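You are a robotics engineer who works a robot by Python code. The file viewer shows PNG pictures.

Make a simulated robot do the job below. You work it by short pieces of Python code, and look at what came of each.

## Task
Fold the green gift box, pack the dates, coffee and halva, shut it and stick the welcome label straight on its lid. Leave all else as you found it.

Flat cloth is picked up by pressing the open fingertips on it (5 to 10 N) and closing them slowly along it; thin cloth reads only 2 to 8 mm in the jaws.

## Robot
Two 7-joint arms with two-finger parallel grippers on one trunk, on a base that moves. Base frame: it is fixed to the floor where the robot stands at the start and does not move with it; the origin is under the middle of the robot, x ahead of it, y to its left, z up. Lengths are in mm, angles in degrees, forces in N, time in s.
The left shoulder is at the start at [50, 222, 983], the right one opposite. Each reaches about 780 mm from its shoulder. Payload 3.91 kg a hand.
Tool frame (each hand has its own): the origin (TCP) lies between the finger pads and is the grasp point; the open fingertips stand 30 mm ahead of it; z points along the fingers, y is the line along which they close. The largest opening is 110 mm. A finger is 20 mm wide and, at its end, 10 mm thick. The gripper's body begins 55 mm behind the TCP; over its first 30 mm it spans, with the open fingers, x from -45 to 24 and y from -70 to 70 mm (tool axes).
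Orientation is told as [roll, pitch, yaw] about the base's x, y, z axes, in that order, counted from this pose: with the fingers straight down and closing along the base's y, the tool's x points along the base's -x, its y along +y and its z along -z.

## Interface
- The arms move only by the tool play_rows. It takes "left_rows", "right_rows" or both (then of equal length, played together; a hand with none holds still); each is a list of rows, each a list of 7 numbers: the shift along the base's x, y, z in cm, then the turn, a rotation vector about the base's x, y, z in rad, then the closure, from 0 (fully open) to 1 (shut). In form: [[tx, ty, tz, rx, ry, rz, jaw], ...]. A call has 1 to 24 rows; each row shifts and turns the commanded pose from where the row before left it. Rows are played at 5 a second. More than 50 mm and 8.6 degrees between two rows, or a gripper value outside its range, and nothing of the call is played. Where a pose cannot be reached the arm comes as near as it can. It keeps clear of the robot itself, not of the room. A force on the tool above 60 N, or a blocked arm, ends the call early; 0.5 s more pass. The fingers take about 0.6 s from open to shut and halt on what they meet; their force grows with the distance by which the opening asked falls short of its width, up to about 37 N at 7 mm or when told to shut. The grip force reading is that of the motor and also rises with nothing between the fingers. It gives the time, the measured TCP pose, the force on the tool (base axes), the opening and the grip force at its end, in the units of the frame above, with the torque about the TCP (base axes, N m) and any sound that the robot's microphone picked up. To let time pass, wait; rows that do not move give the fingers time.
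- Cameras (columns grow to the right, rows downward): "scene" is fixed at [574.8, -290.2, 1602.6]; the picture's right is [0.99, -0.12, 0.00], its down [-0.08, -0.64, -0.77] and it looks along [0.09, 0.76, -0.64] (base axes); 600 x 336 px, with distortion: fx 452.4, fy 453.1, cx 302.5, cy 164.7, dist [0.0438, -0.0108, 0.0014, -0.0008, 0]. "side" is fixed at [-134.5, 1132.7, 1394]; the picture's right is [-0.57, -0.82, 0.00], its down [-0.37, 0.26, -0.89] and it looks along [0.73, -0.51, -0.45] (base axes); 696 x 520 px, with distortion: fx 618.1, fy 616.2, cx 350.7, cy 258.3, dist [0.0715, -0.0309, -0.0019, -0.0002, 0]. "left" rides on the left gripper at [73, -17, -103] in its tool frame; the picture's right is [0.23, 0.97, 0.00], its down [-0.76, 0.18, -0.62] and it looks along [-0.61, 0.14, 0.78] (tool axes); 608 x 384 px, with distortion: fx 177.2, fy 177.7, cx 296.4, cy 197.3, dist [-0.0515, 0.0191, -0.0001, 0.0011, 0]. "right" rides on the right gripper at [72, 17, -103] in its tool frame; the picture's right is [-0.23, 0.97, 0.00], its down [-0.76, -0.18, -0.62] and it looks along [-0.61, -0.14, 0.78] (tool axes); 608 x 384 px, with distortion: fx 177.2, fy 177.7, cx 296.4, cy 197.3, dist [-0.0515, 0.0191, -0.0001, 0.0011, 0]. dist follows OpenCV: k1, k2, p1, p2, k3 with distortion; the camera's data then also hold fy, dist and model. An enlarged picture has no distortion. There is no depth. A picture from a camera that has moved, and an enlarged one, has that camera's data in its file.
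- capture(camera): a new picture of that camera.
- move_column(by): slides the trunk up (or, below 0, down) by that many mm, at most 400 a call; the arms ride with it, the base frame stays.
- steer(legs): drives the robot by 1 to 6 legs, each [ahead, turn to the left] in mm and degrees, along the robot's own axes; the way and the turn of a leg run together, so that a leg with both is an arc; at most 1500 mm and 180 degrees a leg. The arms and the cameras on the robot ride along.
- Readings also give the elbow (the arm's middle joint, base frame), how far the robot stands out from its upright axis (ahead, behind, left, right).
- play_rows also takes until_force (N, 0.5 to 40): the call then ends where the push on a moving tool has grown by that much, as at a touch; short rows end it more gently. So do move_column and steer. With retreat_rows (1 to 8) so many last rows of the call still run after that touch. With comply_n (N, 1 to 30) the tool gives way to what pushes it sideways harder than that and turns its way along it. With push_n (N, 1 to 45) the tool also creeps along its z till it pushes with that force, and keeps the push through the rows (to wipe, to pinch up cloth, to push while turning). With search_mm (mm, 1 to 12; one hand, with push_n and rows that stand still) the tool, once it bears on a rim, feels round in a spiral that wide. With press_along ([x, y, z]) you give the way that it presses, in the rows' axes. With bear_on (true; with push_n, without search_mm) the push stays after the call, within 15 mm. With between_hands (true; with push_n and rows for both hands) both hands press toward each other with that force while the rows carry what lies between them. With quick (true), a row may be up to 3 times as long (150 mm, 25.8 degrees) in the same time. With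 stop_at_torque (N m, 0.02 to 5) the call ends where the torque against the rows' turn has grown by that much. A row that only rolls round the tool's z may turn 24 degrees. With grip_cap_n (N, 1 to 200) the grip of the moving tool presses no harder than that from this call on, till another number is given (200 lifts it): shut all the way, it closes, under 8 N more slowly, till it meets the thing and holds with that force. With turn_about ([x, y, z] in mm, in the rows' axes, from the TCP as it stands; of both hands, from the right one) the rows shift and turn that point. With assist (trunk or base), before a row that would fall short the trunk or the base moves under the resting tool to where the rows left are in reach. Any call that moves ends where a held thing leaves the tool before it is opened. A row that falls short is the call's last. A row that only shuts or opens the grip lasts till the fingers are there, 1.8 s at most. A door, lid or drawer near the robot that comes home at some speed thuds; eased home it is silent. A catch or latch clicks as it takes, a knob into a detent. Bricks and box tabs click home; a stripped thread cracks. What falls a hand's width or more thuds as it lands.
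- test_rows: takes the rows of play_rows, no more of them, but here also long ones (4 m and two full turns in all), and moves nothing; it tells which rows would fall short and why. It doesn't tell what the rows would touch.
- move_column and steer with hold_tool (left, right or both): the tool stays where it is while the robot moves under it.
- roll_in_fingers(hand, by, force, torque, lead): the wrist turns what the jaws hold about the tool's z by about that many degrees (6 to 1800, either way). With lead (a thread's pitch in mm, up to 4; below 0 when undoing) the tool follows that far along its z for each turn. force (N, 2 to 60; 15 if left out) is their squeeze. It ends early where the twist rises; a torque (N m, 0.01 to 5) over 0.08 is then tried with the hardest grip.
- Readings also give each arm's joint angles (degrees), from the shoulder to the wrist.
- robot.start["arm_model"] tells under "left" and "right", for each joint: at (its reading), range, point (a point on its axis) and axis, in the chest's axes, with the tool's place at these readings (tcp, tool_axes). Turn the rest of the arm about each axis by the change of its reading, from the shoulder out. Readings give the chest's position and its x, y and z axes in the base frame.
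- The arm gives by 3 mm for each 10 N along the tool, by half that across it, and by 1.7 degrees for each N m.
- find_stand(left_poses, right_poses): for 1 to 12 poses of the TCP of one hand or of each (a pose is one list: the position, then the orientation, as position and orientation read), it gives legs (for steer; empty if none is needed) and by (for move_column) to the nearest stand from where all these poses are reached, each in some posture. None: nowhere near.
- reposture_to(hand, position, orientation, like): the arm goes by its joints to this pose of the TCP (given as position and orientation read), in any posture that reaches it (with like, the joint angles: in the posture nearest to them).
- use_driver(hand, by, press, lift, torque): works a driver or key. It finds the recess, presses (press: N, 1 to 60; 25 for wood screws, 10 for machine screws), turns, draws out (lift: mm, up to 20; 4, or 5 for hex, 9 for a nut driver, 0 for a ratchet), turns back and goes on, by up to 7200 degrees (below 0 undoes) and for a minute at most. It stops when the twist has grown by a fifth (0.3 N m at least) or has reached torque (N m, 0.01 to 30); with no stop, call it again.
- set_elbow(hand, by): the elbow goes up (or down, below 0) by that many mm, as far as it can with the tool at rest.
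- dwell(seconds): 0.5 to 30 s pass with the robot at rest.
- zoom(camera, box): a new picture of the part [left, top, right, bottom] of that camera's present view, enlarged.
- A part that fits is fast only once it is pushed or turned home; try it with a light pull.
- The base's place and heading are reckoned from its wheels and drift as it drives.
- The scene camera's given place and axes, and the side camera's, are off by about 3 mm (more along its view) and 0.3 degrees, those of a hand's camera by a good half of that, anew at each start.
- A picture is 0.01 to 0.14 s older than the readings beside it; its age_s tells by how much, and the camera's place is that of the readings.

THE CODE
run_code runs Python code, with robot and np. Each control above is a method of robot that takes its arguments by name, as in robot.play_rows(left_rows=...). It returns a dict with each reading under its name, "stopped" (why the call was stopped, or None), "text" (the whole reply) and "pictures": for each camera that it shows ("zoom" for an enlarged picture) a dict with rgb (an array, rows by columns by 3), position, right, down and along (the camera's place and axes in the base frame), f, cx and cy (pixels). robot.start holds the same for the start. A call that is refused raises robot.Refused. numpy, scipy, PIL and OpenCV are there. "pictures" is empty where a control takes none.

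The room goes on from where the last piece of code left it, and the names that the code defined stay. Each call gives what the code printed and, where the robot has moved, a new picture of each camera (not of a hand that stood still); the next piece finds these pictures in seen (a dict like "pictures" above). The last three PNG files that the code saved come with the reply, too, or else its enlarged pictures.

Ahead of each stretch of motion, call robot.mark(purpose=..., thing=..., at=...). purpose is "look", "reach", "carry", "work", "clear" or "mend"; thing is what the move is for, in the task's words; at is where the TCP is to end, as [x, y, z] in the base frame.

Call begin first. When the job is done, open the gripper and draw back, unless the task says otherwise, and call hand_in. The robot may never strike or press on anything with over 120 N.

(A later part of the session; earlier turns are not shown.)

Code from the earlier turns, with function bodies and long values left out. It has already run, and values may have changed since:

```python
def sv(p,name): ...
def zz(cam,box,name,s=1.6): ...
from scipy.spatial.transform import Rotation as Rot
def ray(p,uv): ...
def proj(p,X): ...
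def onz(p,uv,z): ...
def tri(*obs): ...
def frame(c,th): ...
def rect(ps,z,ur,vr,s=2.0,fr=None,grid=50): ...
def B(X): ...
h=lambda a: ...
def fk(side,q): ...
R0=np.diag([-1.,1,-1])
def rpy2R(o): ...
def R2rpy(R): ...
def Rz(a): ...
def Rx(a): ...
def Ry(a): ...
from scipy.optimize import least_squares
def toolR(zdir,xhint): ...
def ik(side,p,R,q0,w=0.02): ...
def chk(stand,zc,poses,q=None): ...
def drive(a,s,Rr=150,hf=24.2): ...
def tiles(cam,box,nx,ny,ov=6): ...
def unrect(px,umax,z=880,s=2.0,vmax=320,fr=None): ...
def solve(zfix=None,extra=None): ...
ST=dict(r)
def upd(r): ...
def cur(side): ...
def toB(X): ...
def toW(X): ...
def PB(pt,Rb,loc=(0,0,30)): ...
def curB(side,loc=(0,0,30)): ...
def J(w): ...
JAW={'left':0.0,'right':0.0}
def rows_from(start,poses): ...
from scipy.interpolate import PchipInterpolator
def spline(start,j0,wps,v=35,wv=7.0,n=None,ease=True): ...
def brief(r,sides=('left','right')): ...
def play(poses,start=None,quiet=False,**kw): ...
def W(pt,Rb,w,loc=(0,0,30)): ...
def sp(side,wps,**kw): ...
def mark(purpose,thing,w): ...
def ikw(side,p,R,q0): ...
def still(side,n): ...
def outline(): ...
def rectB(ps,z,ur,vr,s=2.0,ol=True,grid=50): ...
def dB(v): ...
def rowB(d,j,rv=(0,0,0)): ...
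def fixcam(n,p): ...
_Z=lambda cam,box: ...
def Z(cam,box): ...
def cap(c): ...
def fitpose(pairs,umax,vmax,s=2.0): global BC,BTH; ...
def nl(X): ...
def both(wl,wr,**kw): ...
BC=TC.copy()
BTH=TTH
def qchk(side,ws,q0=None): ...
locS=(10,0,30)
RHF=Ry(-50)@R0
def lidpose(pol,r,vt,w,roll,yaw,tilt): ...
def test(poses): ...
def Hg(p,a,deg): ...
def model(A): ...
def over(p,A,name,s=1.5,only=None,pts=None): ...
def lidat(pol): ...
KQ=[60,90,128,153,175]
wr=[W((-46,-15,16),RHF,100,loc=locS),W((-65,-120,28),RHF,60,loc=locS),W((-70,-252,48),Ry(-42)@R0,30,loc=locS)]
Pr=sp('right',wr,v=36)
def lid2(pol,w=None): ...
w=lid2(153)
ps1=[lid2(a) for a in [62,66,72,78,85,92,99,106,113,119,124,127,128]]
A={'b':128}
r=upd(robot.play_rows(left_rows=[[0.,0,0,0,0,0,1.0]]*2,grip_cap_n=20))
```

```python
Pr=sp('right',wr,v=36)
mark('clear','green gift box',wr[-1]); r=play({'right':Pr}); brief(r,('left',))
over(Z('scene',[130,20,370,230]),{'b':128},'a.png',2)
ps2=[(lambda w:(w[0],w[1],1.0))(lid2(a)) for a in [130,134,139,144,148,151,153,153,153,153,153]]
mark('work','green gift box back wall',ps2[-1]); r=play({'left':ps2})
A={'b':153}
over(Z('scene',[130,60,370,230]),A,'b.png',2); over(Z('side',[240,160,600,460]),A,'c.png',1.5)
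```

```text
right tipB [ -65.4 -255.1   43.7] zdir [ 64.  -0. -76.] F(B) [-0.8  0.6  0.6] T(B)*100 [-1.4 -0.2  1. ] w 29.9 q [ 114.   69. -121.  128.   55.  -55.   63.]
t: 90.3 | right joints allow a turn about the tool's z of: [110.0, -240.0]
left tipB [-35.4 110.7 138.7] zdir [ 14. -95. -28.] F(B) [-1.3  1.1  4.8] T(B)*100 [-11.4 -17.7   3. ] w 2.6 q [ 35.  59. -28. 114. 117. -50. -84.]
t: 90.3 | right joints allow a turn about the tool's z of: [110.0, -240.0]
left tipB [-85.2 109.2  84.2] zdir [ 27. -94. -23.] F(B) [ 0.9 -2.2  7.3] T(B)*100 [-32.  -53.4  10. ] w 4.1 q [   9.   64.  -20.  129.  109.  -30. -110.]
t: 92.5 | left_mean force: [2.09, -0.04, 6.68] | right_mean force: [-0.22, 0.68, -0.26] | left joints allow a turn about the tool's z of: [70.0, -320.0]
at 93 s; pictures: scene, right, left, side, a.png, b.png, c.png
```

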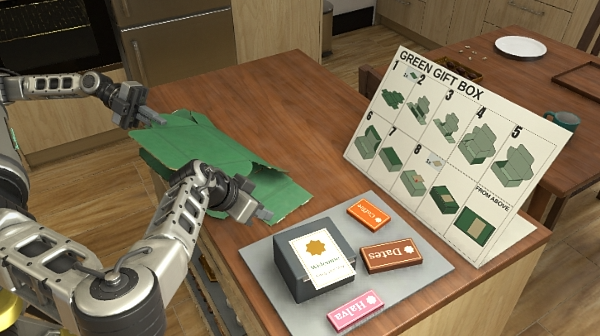

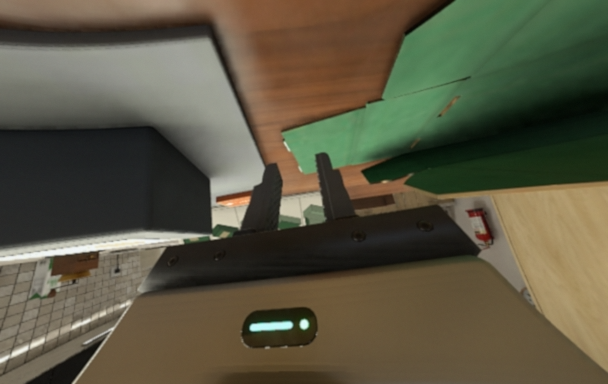

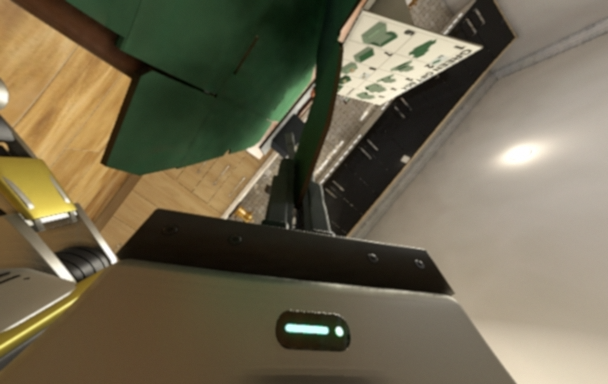

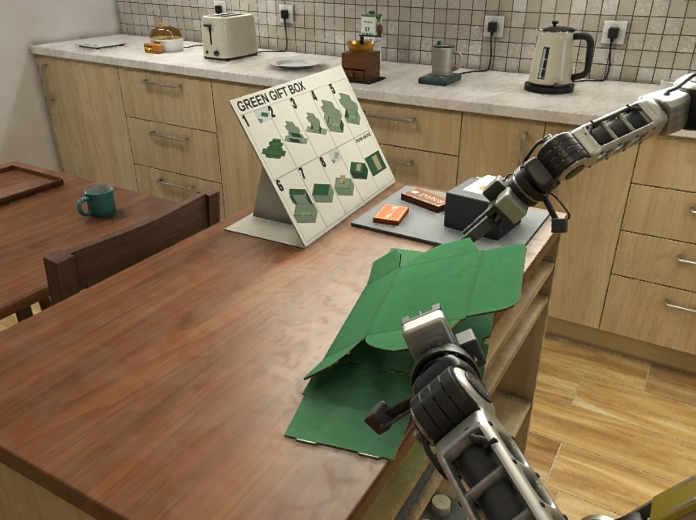

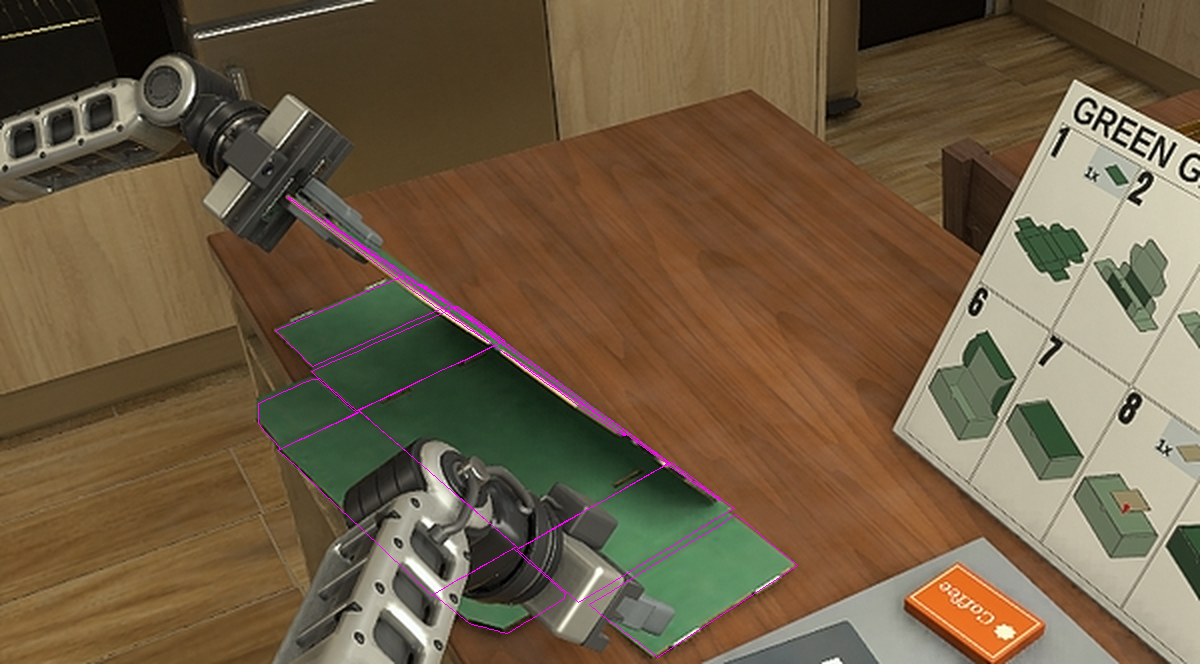

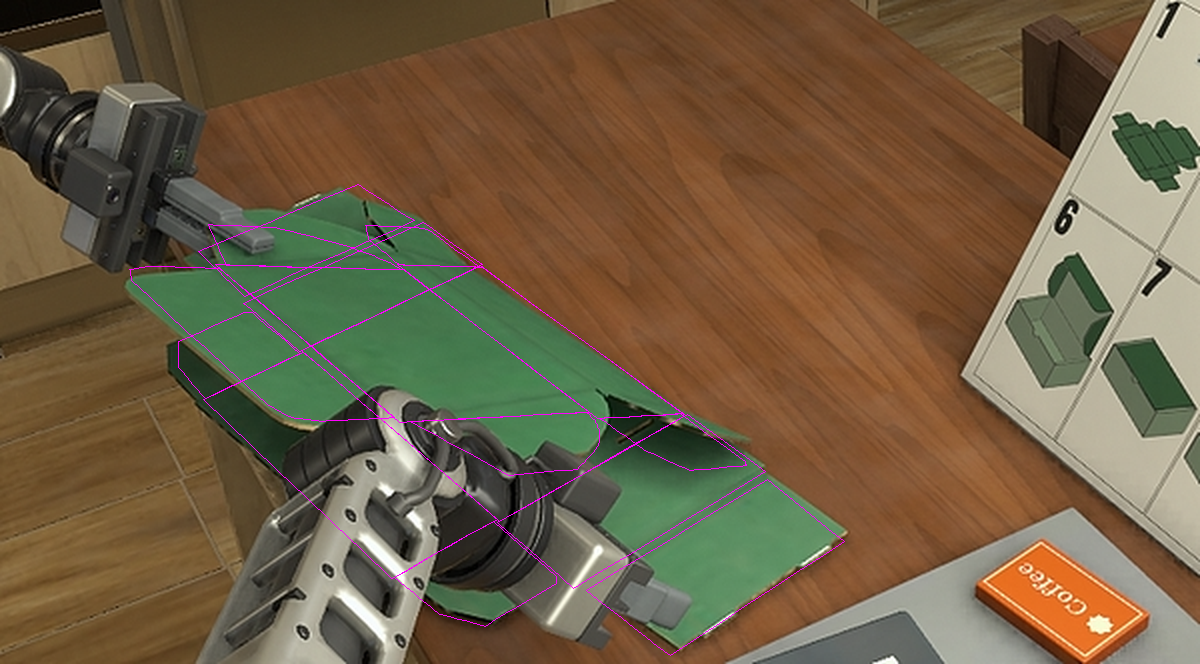

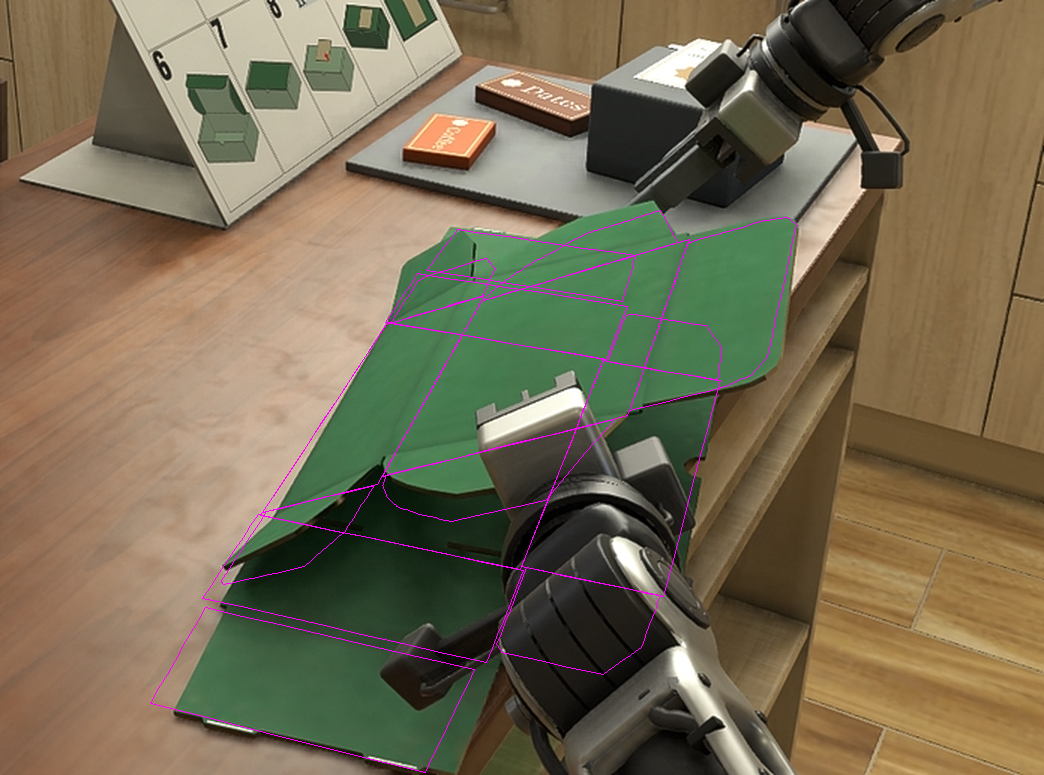

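```python
za=Z('side',[275,310,425,440]); zb=Z('scene',[225,140,320,225]); zc=Z('side',[360,225,470,300])
for p,n,s in((za,'a.png',1.6),(zb,'b.png',2),(zc,'c.png',1.6)): over(p,{},n,s,only=['none'])
```

```text
at 93 s; pictures: a.png, b.png, c.png
```

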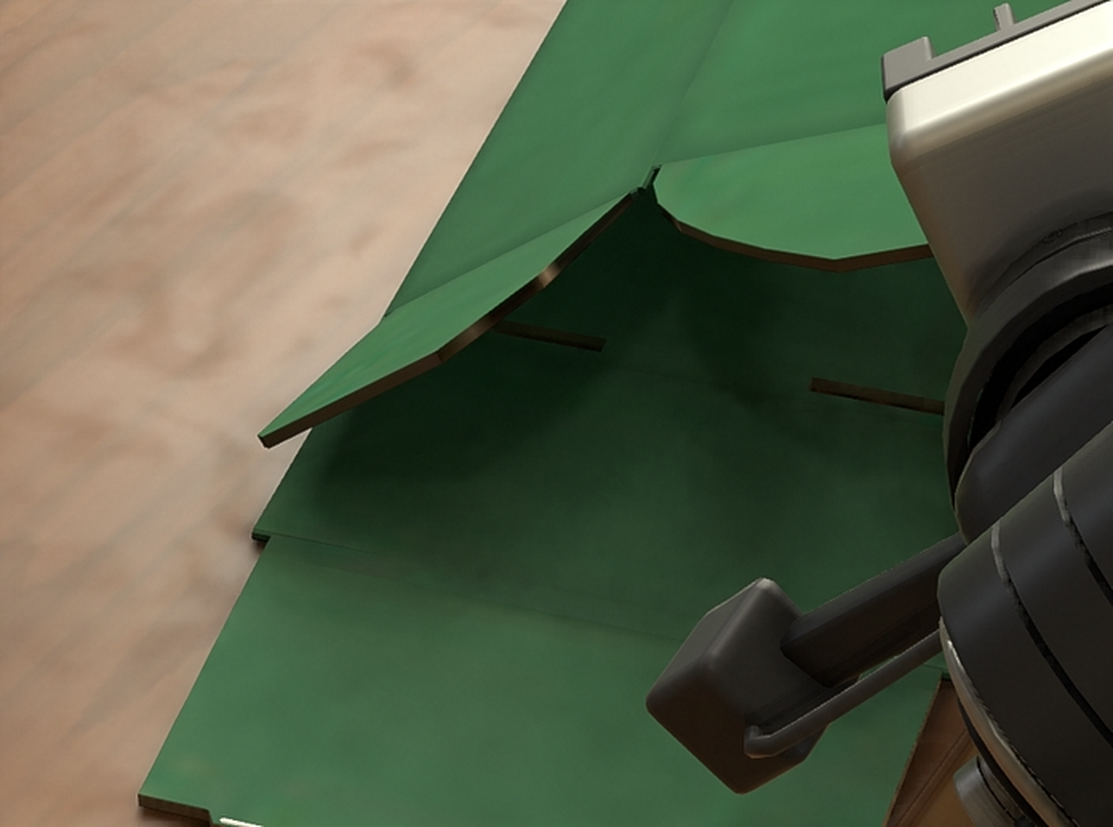

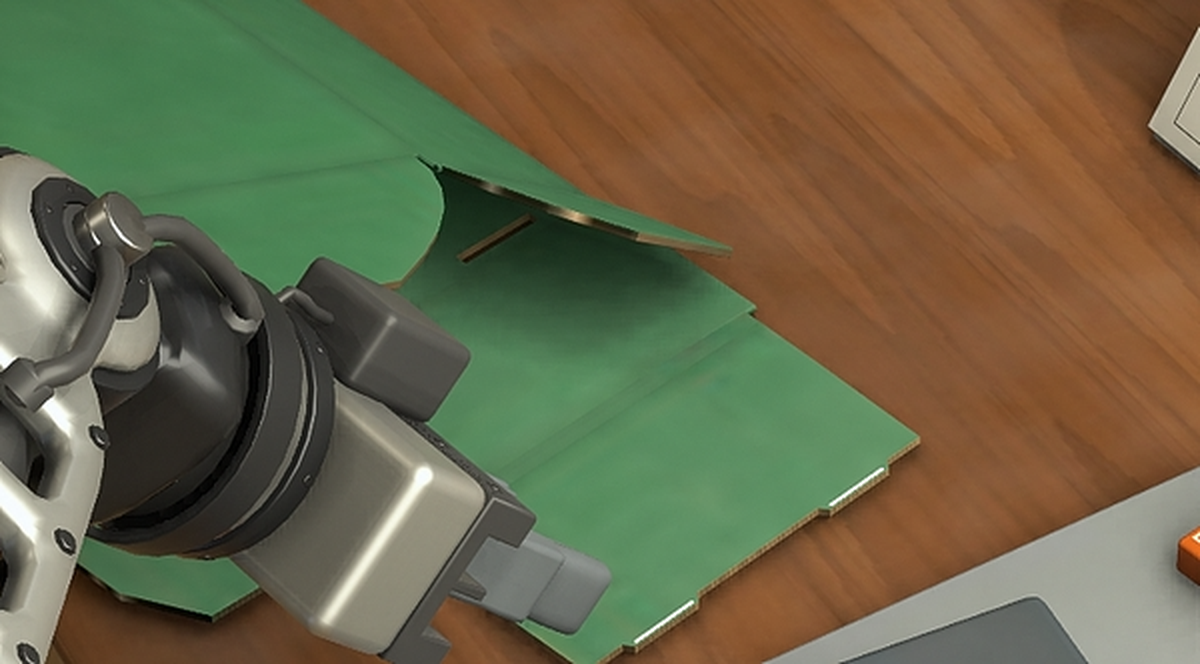

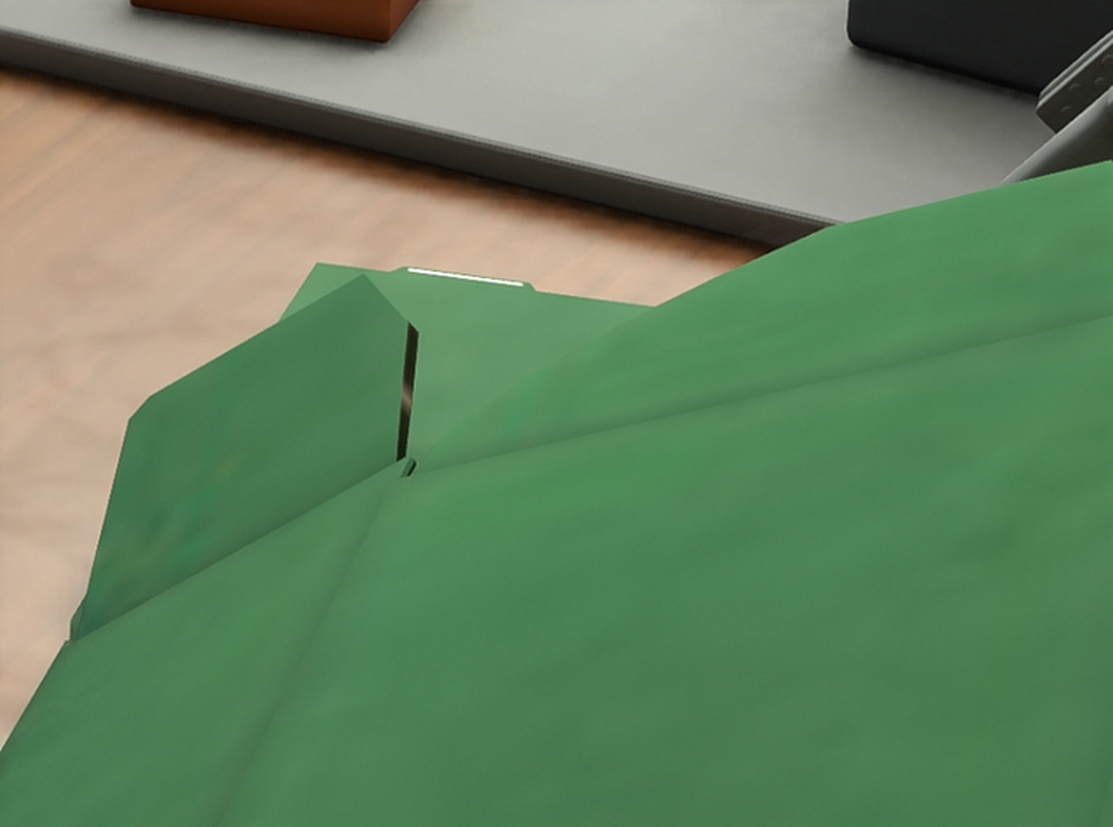

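```python
def TF(A):
    g=lambda k:A.get(k,0.); T={}; I=np.eye(4); I[:3,:3]=Rz(g('dth')); I[:3,3]=[g('du'),g('dv'),0]; I=A.get('T',np.eye(4))@I; T['base']=I
    for nm,su in(('f',-1),('b',1)):
        T[nm]=I@Hg((su*71.7,0,1.5),(0,-su,0),g(nm))
        for sn,s_ in(('L',1),('R',-1)): T[nm+sn]=T[nm]@Hg((0,s_*110.3,1.5),(s_,0,0),g(nm+sn))
    T['lid']=T['b']@Hg((144.7,0,1.5),(0,-1,0),g('lid')); T['tuck']=T['lid']@Hg((284,0,1.5),(0,-1,0),g('tuck'))
    for sn,s_ in(('L',1),('R',-1)):
        T['d'+sn]=T['lid']@Hg((0,s_*102.3,1.5),(s_,0,0),g('d'+sn))
        T['s'+sn]=I@Hg((0,s_*112.8,1.5),(s_,0,0),g('s'+sn))
        T['i'+sn]=T['s'+sn]@Hg((0,s_*187,1.5),(s_,0,0),g('i'+sn)/2)@Hg((0,s_*193.5,1.5),(s_,0,0),g('i'+sn)/2)
    return T
def mp(A,panel,u,v,z=1.5): return (TF(A)[panel]@np.array([u,v,z,1.]))[:3]
def fitA(A,free,obs,commit=True):
    "obs: (picture, scale, pixel, panel, (u,v[,z]))"
    global BC,BTH
    def f(x):
        A2=dict(A); A2.update(zip(free,x)); res=[]
        for p,s,px,pn,uv in obs:
            o,d=ray(p,(np.array(px)+0.5)/s-0.5); res+=list(np.cross(toW(mp(A2,pn,*uv))-o,d))
        return res
    s=least_squares(f,[A.get(k,0.) for k in free]); A2=dict(A); A2.update(zip(free,[round(float(a),1) for a in s.x]))
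    print({k:A2[k] for k in free},'res',np.linalg.norm(s.fun.reshape(-1,3),axis=1))
    if commit:
        BC=toW([A2.pop('du',0),A2.pop('dv',0),0]); BTH+=A2.pop('dth',0); print('BC',BC,BTH,'n,l',nl(BC))
    return A2
obs=[(za,1.6,(255,533),'sL',(73.2,187,3)),(za,1.6,(140,795),'iL',(65.7,264.3,3)),(za,1.6,(652,175),'b',(144.7,106)),(za,1.6,(440,355),'bL',(127,177.3)),(za,1.6,(265,440),'bL',(78,177.3)),
(zb,2,(753,307),'sR',(73.2,-187,3)),(zb,2,(918,437),'iR',(65.7,-264.3,3)),(zb,2,(428,163),'b',(144.7,-106)),(zb,2,(640,236),'bR',(127,-177.3)),(zb,2,(730,252),'bR',(78,-177.3)),
(zc,1.6,(317,264),'iR',(65.7,-264.3,3)),(zc,1.6,(410,466),'b',(144.7,-106)),(zc,1.6,(363,276),'bR',(127,-177.3,0))]
Af=fitA({'b':140},['du','dv','dth','b','bL','bR'],obs,commit=False)
```

```text
{'du': -4.9, 'dv': 0.8, 'dth': 2.1, 'b': 141.5, 'bL': -12.1, 'bR': -11.6} res [0.5 0.9 1.3 0.4 0.6 0.5 1.4 0.5 0.8 1.3 0.9 1.4 1. ]
at 93 s; pictures: none, as the robot has not moved
```

```python
for i in range(2):
    r=upd(robot.dwell(seconds=2.5)); print(Rz(BTH).T@np.array(r['left_mean force']),r['left_ft_torque'],r['left_width'])
```

```text
[-0.6 -1.4  6.4] [0.07, -0.53, 0.02] 4.2
[-1.  -1.2  6.5] [0.08, -0.54, 0.01] 4.2
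at 98 s; pictures: scene, side
```

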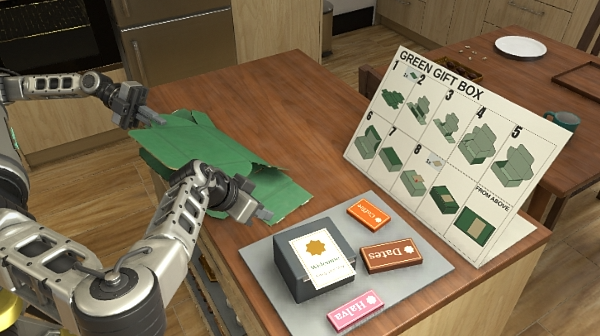

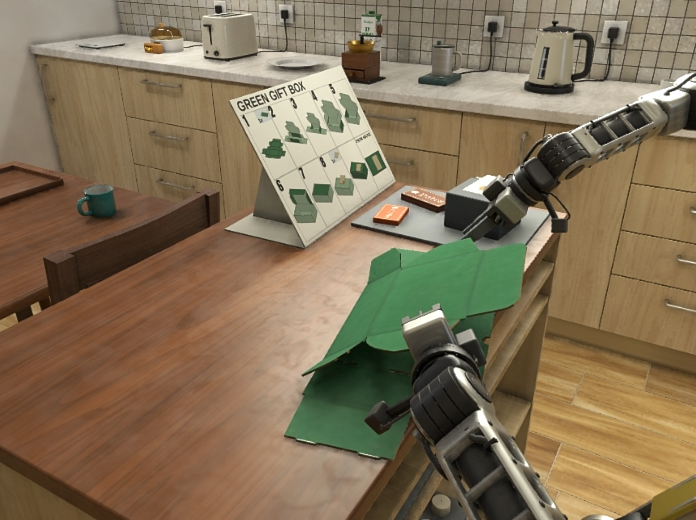

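```python
def rotabout(w,pB,axB,deg,j=None):
    R=Rot.from_rotvec(dB(axB)*np.radians(deg)).as_matrix(); c=toW(pB); return (c+R@(w[0]-c),R@w[1],w[2] if j is None else j)
w128=lid2(128)
ps=[(lambda w:(w[0],w[1],1.0))(lid2(a)) for a in [151,147,141,134,128]]+[rotabout(w128,(71.7,0,1.5),(0,-1,0),a-128,1.0) for a in [121,114,107,100,93,86,80,75,72]]
mark('work','green gift box back wall',ps[-1]); r=play({'left':ps+[ps[-1]]*2})
r=upd(robot.play_rows(left_rows=[[0.,0,0,0,0,0,J(105)]]*5,grip_cap_n=200)); JAW['left']=J(105); brief(r,('left',))
A={'b':72}
over(Z('scene',[130,0,370,230]),A,'b.png',2); over(Z('side',[200,100,560,460]),A,'c.png',1.5)
```

```text
left tipB [126.7 111.7 164.7] zdir [-17. -95. -27.] F(B) [0.6 0.5 2.1] T(B)*100 [ 7.6 -6.6 -5. ] w 2.7 q [ 79.  23. -44.  28. 123. -97. -62.]
t: 101.5 | left_mean force: [1.25, 0.5, 1.65] | right_mean force: [0.0, -0.05, -0.45] | left joints allow a turn about the tool's z of: [110.0, -240.0]
left tipB [124.3 111.9 163.1] zdir [-17. -95. -27.] F(B) [-0.6 -0.1 -0.9] T(B)*100 [ 2.2 -0.3  1. ] w 104.8 q [ 78.  24. -44.  29. 123. -96. -61.]
t: 104.0 | left_mean force: [0.0, 0.01, 0.26] | right_mean force: [0.0, 0.05, -0.1] | left joints allow a turn about the tool's z of: [110.0, -240.0]
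at 104 s; pictures: scene, left, side, b.png, c.png
```

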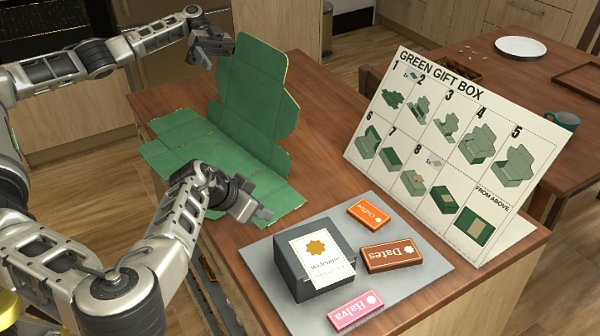

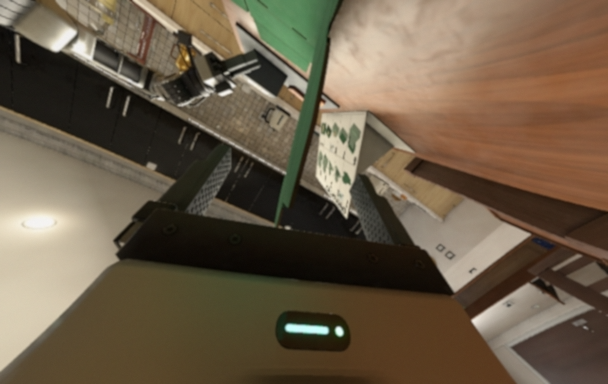

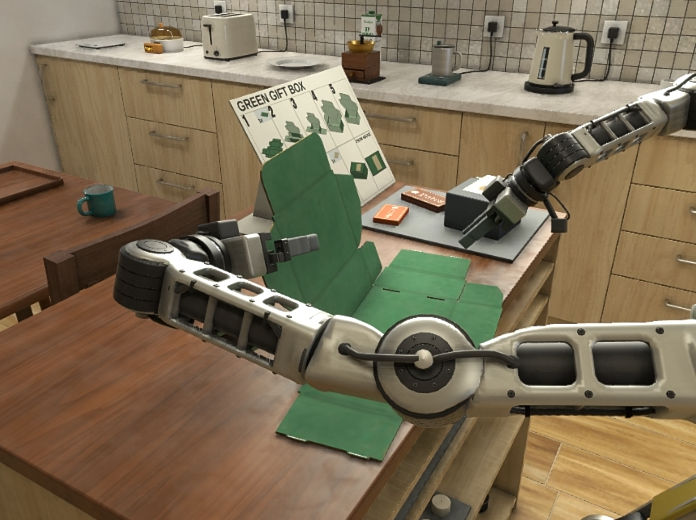

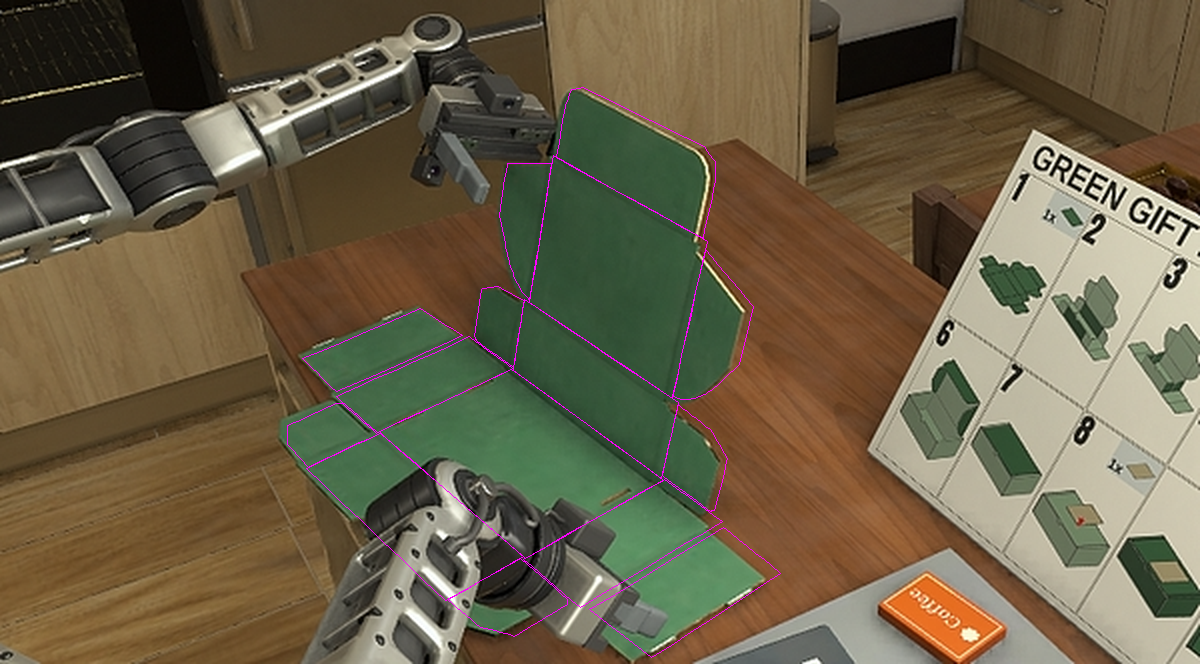

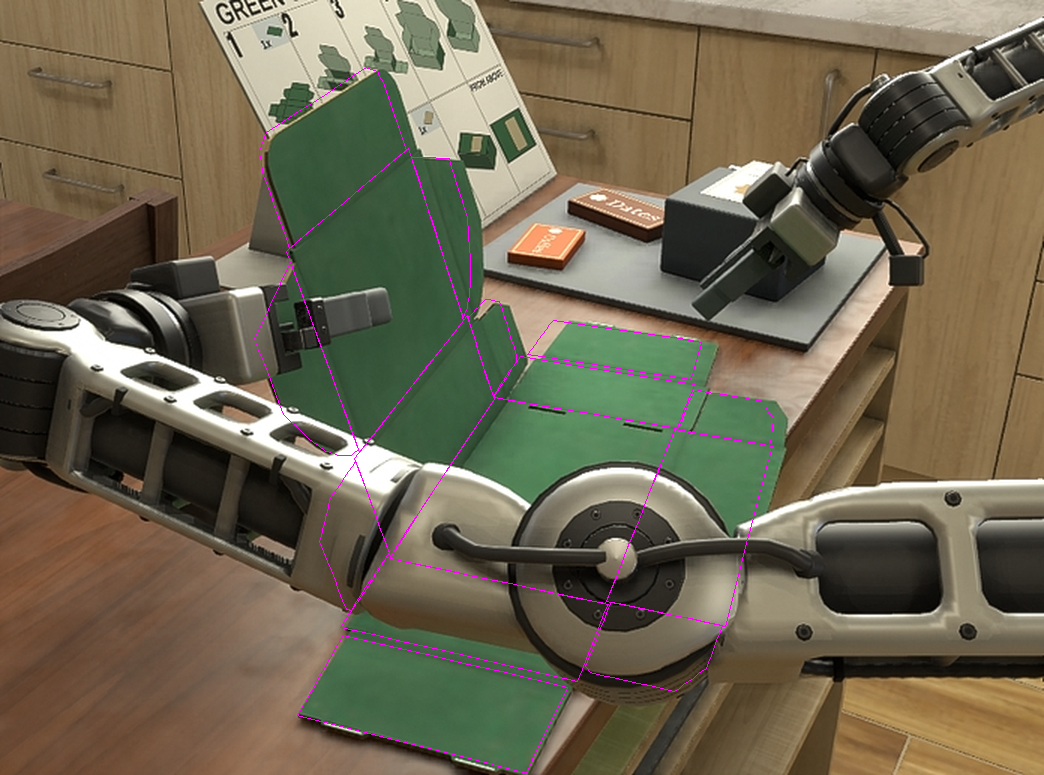

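```python
za=Z('side',[265,380,415,470]); zb=Z('scene',[200,130,330,235]); zc=Z('side',[250,120,520,330])
for p,n,s in((za,'a.png',1.6),(zb,'b.png',2),(zc,'c.png',1.8)): over(p,{},n,s,only=['none'])
```

```text
at 104 s; pictures: a.png, b.png, c.png
```

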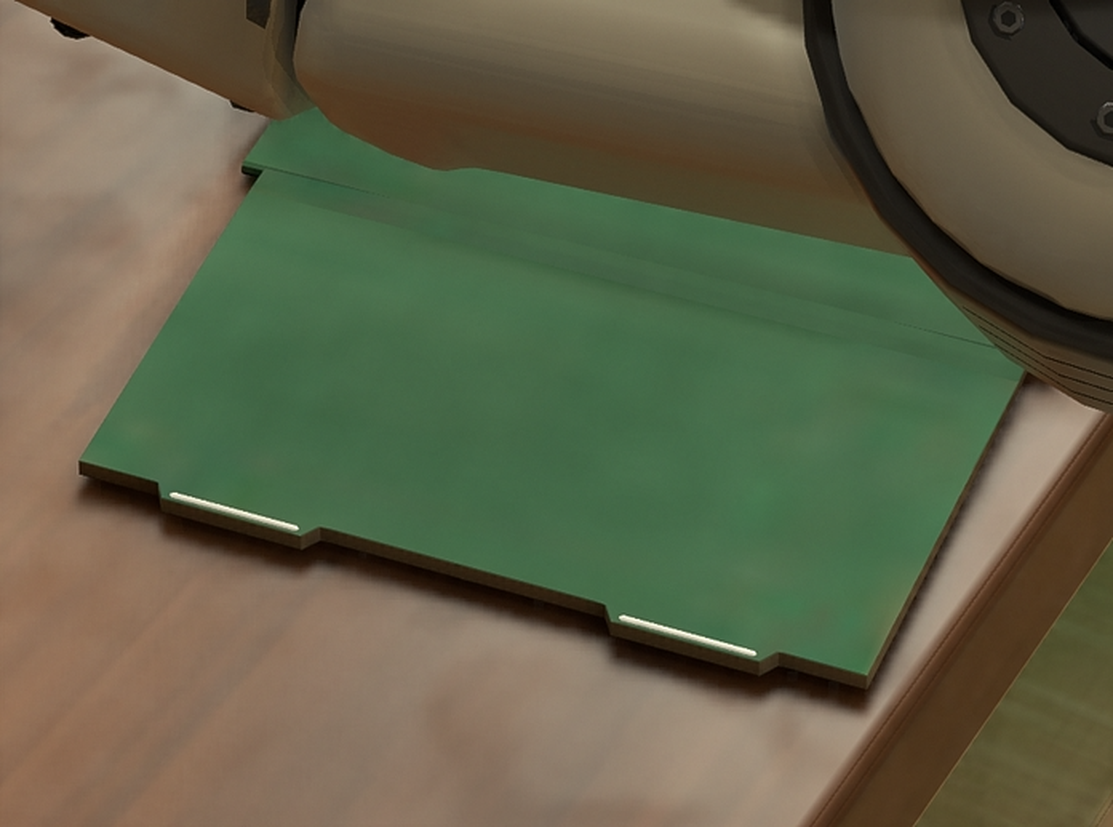

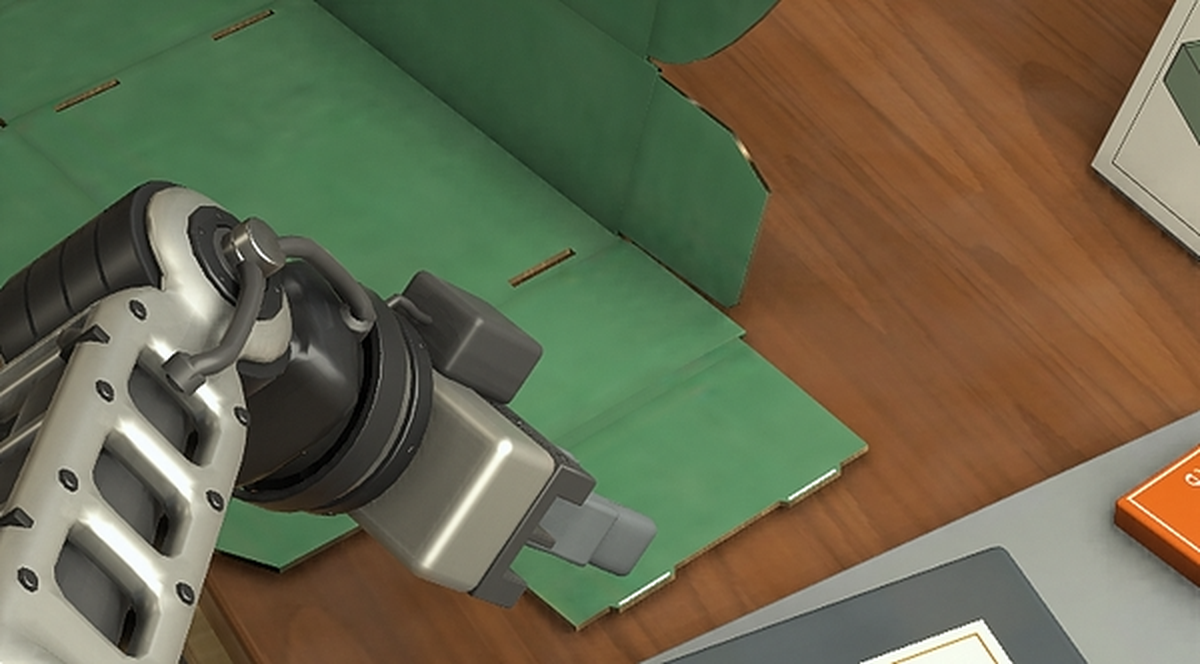

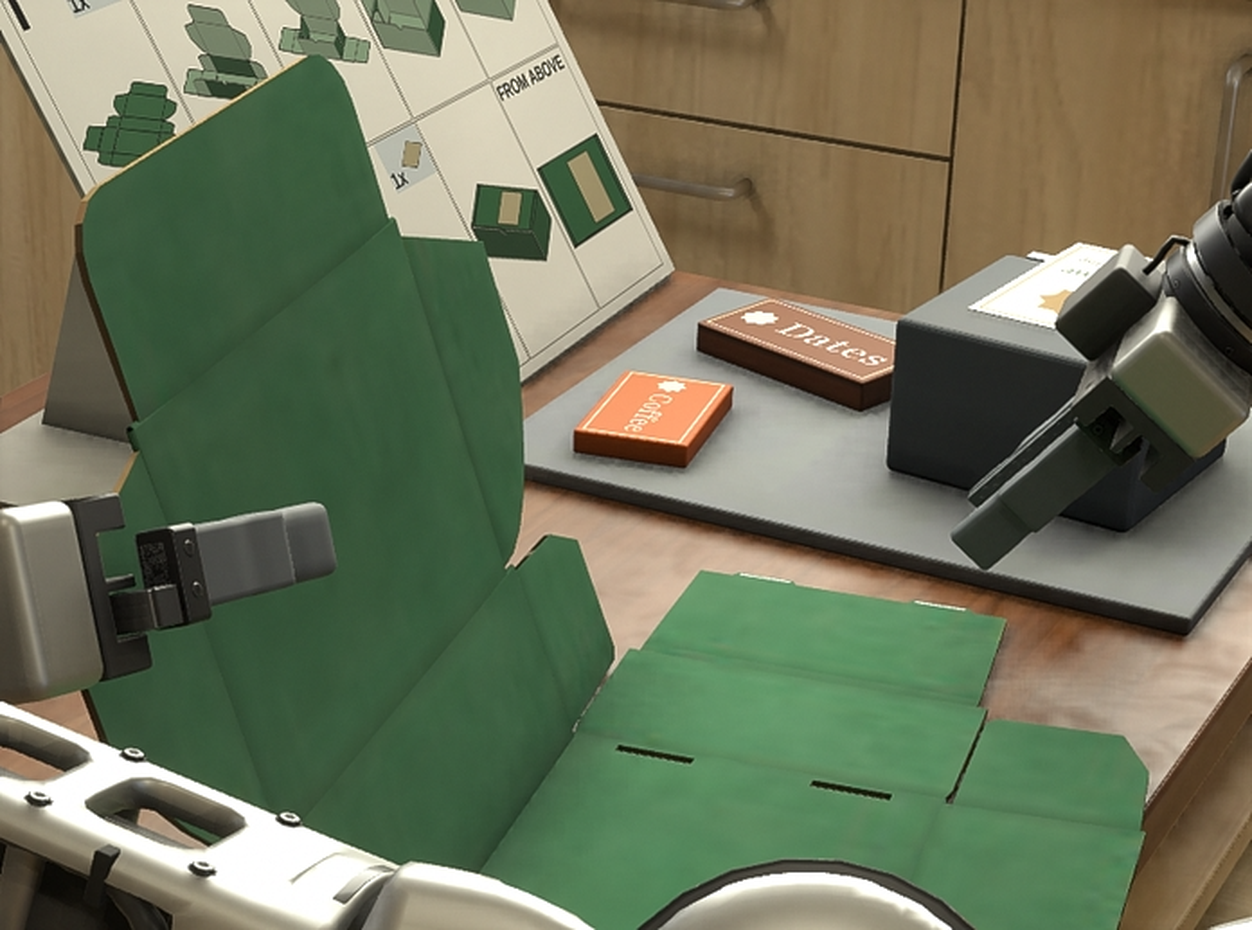

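```python
obs=[(za,1.6,(243,164),'sL',(73.2,187,3)),(za,1.6,(80,461),'iL',(65.7,264.3,3)),(za,1.6,(868,676),'iL',(-65.7,264.3,3)),
(zb,2,(745,332),'sR',(73.2,-187,3)),(zb,2,(868,446),'iR',(65.7,-264.3,3)),(zb,2,(578,625),'iR',(-65.7,-264.3,3)),(zb,2,(658,68),'b',(144.7,-106)),(zb,2,(770,190),'bR',(127,-177.3)),
(zb,2,(542,267),'base',(37.8,-106.8,3)),(zb,2,(243,24),'base',(37.8,106.8,3)),(zb,2,(88,95),'base',(-37.8,106.8,3)),
(zc,1.8,(701,572),'iR',(65.7,-264.3,3)),(zc,1.8,(1005,619),'iR',(-65.7,-264.3,3)),(zc,1.8,(655,754),'base',(37.8,-106.8,3)),(zc,1.8,(851,790),'base',(-37.8,-106.8,3)),(zc,1.8,(511,568),'b',(144.7,-106,3)),
(zc,1.8,(394,218),'lid',(284,-102.3,3)),(zc,1.8,(134,428),'lid',(284,102.3,3)),(zc,1.8,(483,241),'dR',(255.2,-165.6,3)),(zc,1.8,(1144,832),'f',(-144.7,-110.3,3))]
AS=fitA({'b':72},['du','dv','dth','b','lid','sL','sR','bR','f'],obs)
print([round(nl(toW([-144.7,v,0]))[0],1) for v in (-50,0,50,80,100)])
RF=lambda t: Ry(-t)@Rz(90)@R0
print(RF(48))
```

```text
{'du': -8.0, 'dv': 3.4, 'dth': -1.4, 'b': 69.6, 'lid': 2.6, 'sL': 0.3, 'sR': 0.4, 'bR': -3.0, 'f': 2.3} res [0.6 0.3 0.3 1.  0.6 0.9 1.4 1.5 0.5 0.5 0.4 0.7 0.5 0.5 0.3 1.2 1.1 1.  0.7 0.7]
BC [476.1 618.7 880.5] 34.119319168058844 n,l [119.7  70.8]
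[np.float64(-13.5), np.float64(-22.6), np.float64(-31.6), np.float64(-37.0), np.float64(-40.7)]
[[-0.  -0.7  0.7]
 [-1.   0.   0. ]
 [-0.  -0.7 -0.7]]
at 104 s; pictures: none, as the robot has not moved
```

```python
tl,Rl=curB('left')
wl=[W(tl+[6,75,12],Rl,105),W((60,200,150),Rx(-45)@Rz(-40)@R0,105),W((25,70,55),Rx(-8)@R0,105),W((25,45,11),R0,100)]
def fw(pol,v,t,w=60,r_=58):
    a=np.radians(pol); p=np.array([-71.7-r_*np.cos(a)-1.5*np.sin(a),v,1.5+r_*np.sin(a)-1.5*np.cos(a)])
    return W(p,RF(t),w,loc=(0,w/2,30))
lB=(0,30,30)
wr=[W((-110,-200,75),Ry(-42)@Rz(25)@R0,45),W((-165,-20,40),RF(45),60,loc=lB),W((-156,55,-12),RF(48),60,loc=lB)]
P=both(wl,wr,wv=7.6); print(len(P['left']))
qchk('right',[wr[-1],fw(-16,60,48),fw(60,0,44),fw(141,-75,30)]); qchk('left',wl)
if test(P):
    mark('reach','green gift box front wall',wr[-1]); r=play(P); print(curB('right',lB)[0])
    r=upd(robot.play_rows(left_rows=[rowB((0,0,-4),JAW['left']),rowB((0,0,-4),JAW['left'])]+still('left',3),push_n=22,press_along=[0,0,-1],bear_on=True)); brief(r)
```

```text
20
[ 110.   -9. -116.  127.   51.  -87.   47.] 0.0 elbowB [-189. -154.  323.]
[ 108.   -6. -116.  122.   49.  -85.   41.] 0.0 elbowB [-184. -167.  310.]
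[ 116.   13. -111.  127.   58.  -78.   25.] 0.0 elbowB [-211. -261.  352.]
[ 110.   27. -110.  109.   73.  -67.  -10.] 0.0 elbowB [-228. -329.  315.]
[  87.   24.  -46.    8.  121. -108.  -71.] 6.2 elbowB [-122.  331.  231.]
[ 78.  52. -54.  76. 115. -89.  -6.] 0.0 elbowB [-188.  457.  199.]
[ 88.  27. -78.  82.  90. -93.  63.] 0.0 elbowB [-125.  342.  223.]
[ 88.  18. -87.  75.  87. -92.  65.] 0.0 elbowB [-116.  297.  221.]
TEST: left hand would fall short: row 2 (row 2: the arm is stretched; short by 20.0 mm and 0.0 degrees; another posture of the arm reaches the last pose; with assist the robot looks for a place from which the rows are in reach)
right hand would fall short: row 5, 6, 7, 8, 9, 10 (row 5: joint 4 at its end (1 is at the shoulder); short by 4.0 mm and 1.0 degrees; another posture of the arm reaches the last pose; with assist the robot looks for a place from which the rows are in reach)
at 104 s; pictures: scene, side
```

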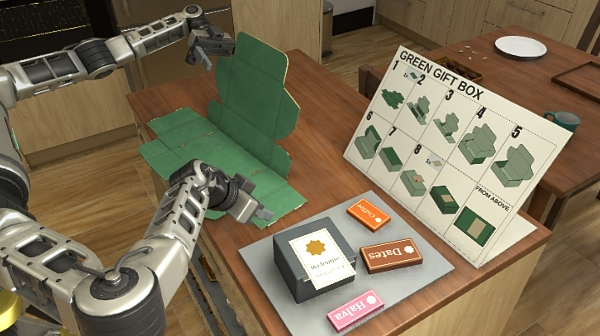

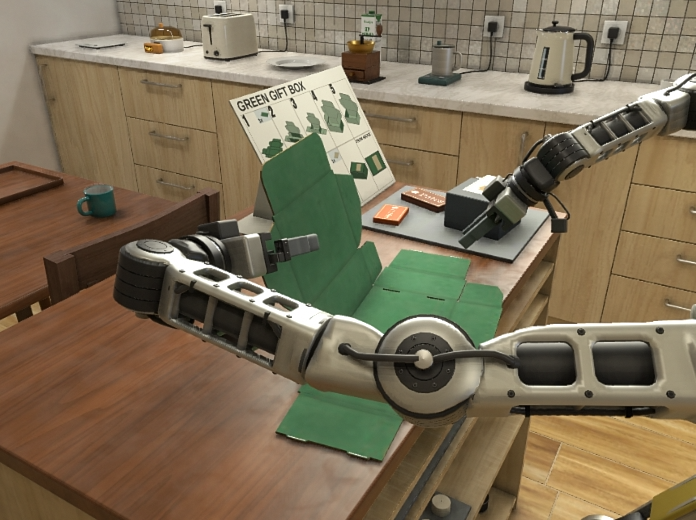

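```python
wl=[W(tl+[-14,78,-8],Rz(14)@Rl,105),W((50,200,135),Rx(-45)@Rz(-40)@R0,105),W((22,70,55),Rx(-8)@R0,105),W((25,45,11),R0,100)]
wr=[W((-70,-170,75),Ry(-36)@Rz(28)@R0,45),W((-135,-10,62),RF(38),60,loc=lB),W((-157,45,18),RF(46),60,loc=lB),W((-157,55,-12),RF(48),60,loc=lB)]
P=both(wl,wr,wv=7.6); print(len(P['left']))
if test(P):
    mark('reach','green gift box front wall',wr[-1]); r=play(P); print(curB('right',lB)[0])
    r=upd(robot.play_rows(left_rows=[rowB((0,0,-4),JAW['left']),rowB((0,0,-4),JAW['left'])]+still('left',3),push_n=22,press_along=[0,0,-1],bear_on=True)); brief(r)
```

```text
19
TEST: every row is in reach
left tipB [24.9 44.4 12.1] zdir [  -0.    0. -100.] F(B) [0.9 0.7 0.1] T(B)*100 [1.1 5.3 1. ] w 99.6 q [ 85.  18. -81.  75.  84. -96.  64.]
right tipB [-136.7   55.5   10. ] zdir [ 74.  -0. -67.] F(B) [ 0.7 -0.   0.6] T(B)*100 [-3.6  0.   0. ] w 60.2 q [ 116.  -12. -118.  126.   54.  -82.   50.]
t: 108.3 | left joints allow a turn about the tool's z of: [230.0, -110.0] | right joints allow a turn about the tool's z of: [160.0, -60.0]
[-156.7   55.4  -12.4]
left tipB [24.8 43.   2.4] zdir [   0.   -0. -100.] F(B) [-1.3  3.1 23.3] T(B)*100 [17.8  8.5 -3. ] w 99.6 q [ 84.  17. -82.  75.  82. -95.  64.]
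right tipB [-137.4   55.5   11. ] zdir [ 75.  -0. -67.] F(B) [-0.3 -1.2 -1. ] T(B)*100 [ 1.1 -1.9  5. ] w 60.2 q [ 116.  -12. -118.  126.   54.  -82.   50.]
t: 109.5 | left_mean force: [-2.75, 1.26, 21.78] | left_still pressing with: 22 | right_mean force: [-0.2, 0.3, 0.25] | left joints allow a turn about the tool's z of: [230.0, -110.0]
at 110 s; pictures: scene, right, left, side
```

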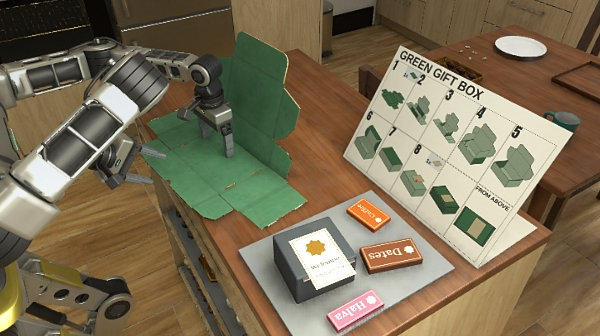

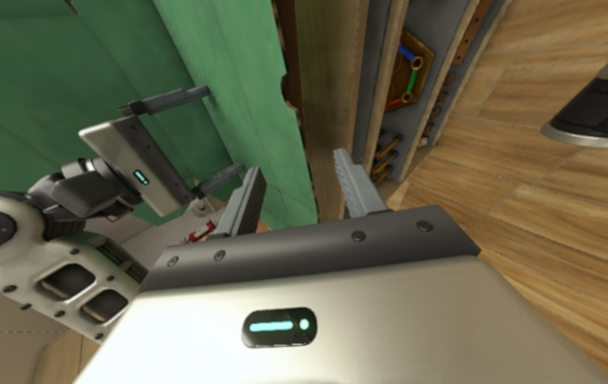

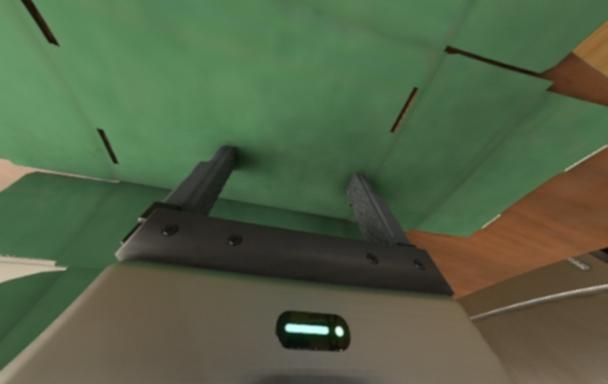

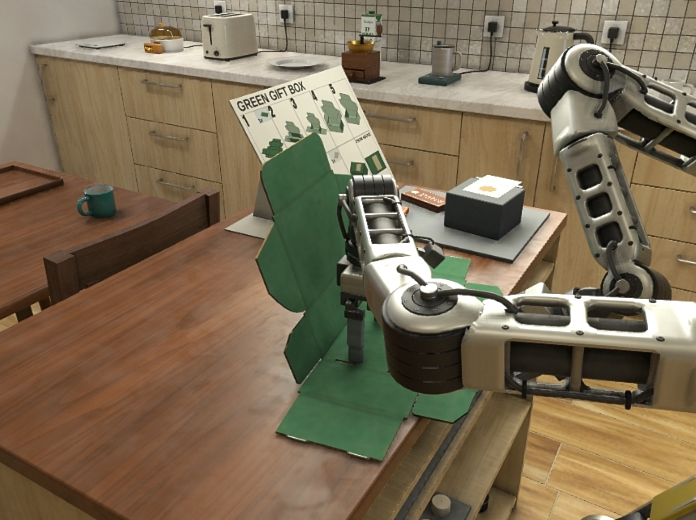

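```python
pols=[-15,-8,0,9,19,29,39,48,57,66,75,85,95,105,114,122,128]
vv=lambda a: float(np.interp(a,[-15,25,45,75,105,141],[57,55,30,-35,-72,-75])); tt=lambda a: float(np.interp(a,[-15,40,90,141],[48,46,40,30]))
ps=[W((-147,56,-15),RF(48),52,loc=(0,26,30)),W((-135,57,-16),RF(48),44,loc=(0,22,30))]+[fw(a,vv(a),tt(a),40) for a in pols]
ps2=[fw(a,-75,tt(a),40) for a in [130,132,134,136,138,140,141.5,143]]
if test({'right':ps+ps2[-1:]}):
    mark('work','green gift box front wall',ps2[-1]); r=play({'right':ps})
    r=play({'right':ps2},until_force=7); brief(r,('left',)); print(curB('right',(0,20,30))[0])
    over(Z('scene',[130,60,370,230]),{**AS,'f':141},'b.png',2); over(Z('right',[100,0,500,260]),{**AS,'f':141},'c.png',2)
```

```text
TEST: every row is in reach
right tipB [-21.7 -73.1  60.5] zdir [ 54.   0. -84.] F(B) [-2.   0.4  3. ] T(B)*100 [5.3 6.1 2. ] w 40.1 q [ 124.   22. -124.  115.   76.  -55.   -0.]
t: 113.7 | left_still pressing with: 22 | right joints allow a turn about the tool's z of: [180.0, -170.0]
right tipB [ -8.9 -74.8  48. ] zdir [ 50.  -0. -86.] F(B) [-3.   1.7  4.4] T(B)*100 [10.1 11.3  2. ] w 40.0 q [ 121.   22. -124.  110.   78.  -54.   -5.]
t: 115.6 | left_still pressing with: 22 | right joints allow a turn about the tool's z of: [180.0, -170.0]
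left tipB [26.6 40.7  2.4] zdir [   1.   -0. -100.] F(B) [ 4.  -7.6 21.5] T(B)*100 [38.9  3.9 22. ] w 99.0 q [ 84.  17. -82.  74.  82. -94.  65.]
t: 115.6 | left_still pressing with: 22 | right joints allow a turn about the tool's z of: [180.0, -170.0]
[-26.1 -74.9  37.9]
at 116 s; pictures: scene, right, side, b.png, c.png
```

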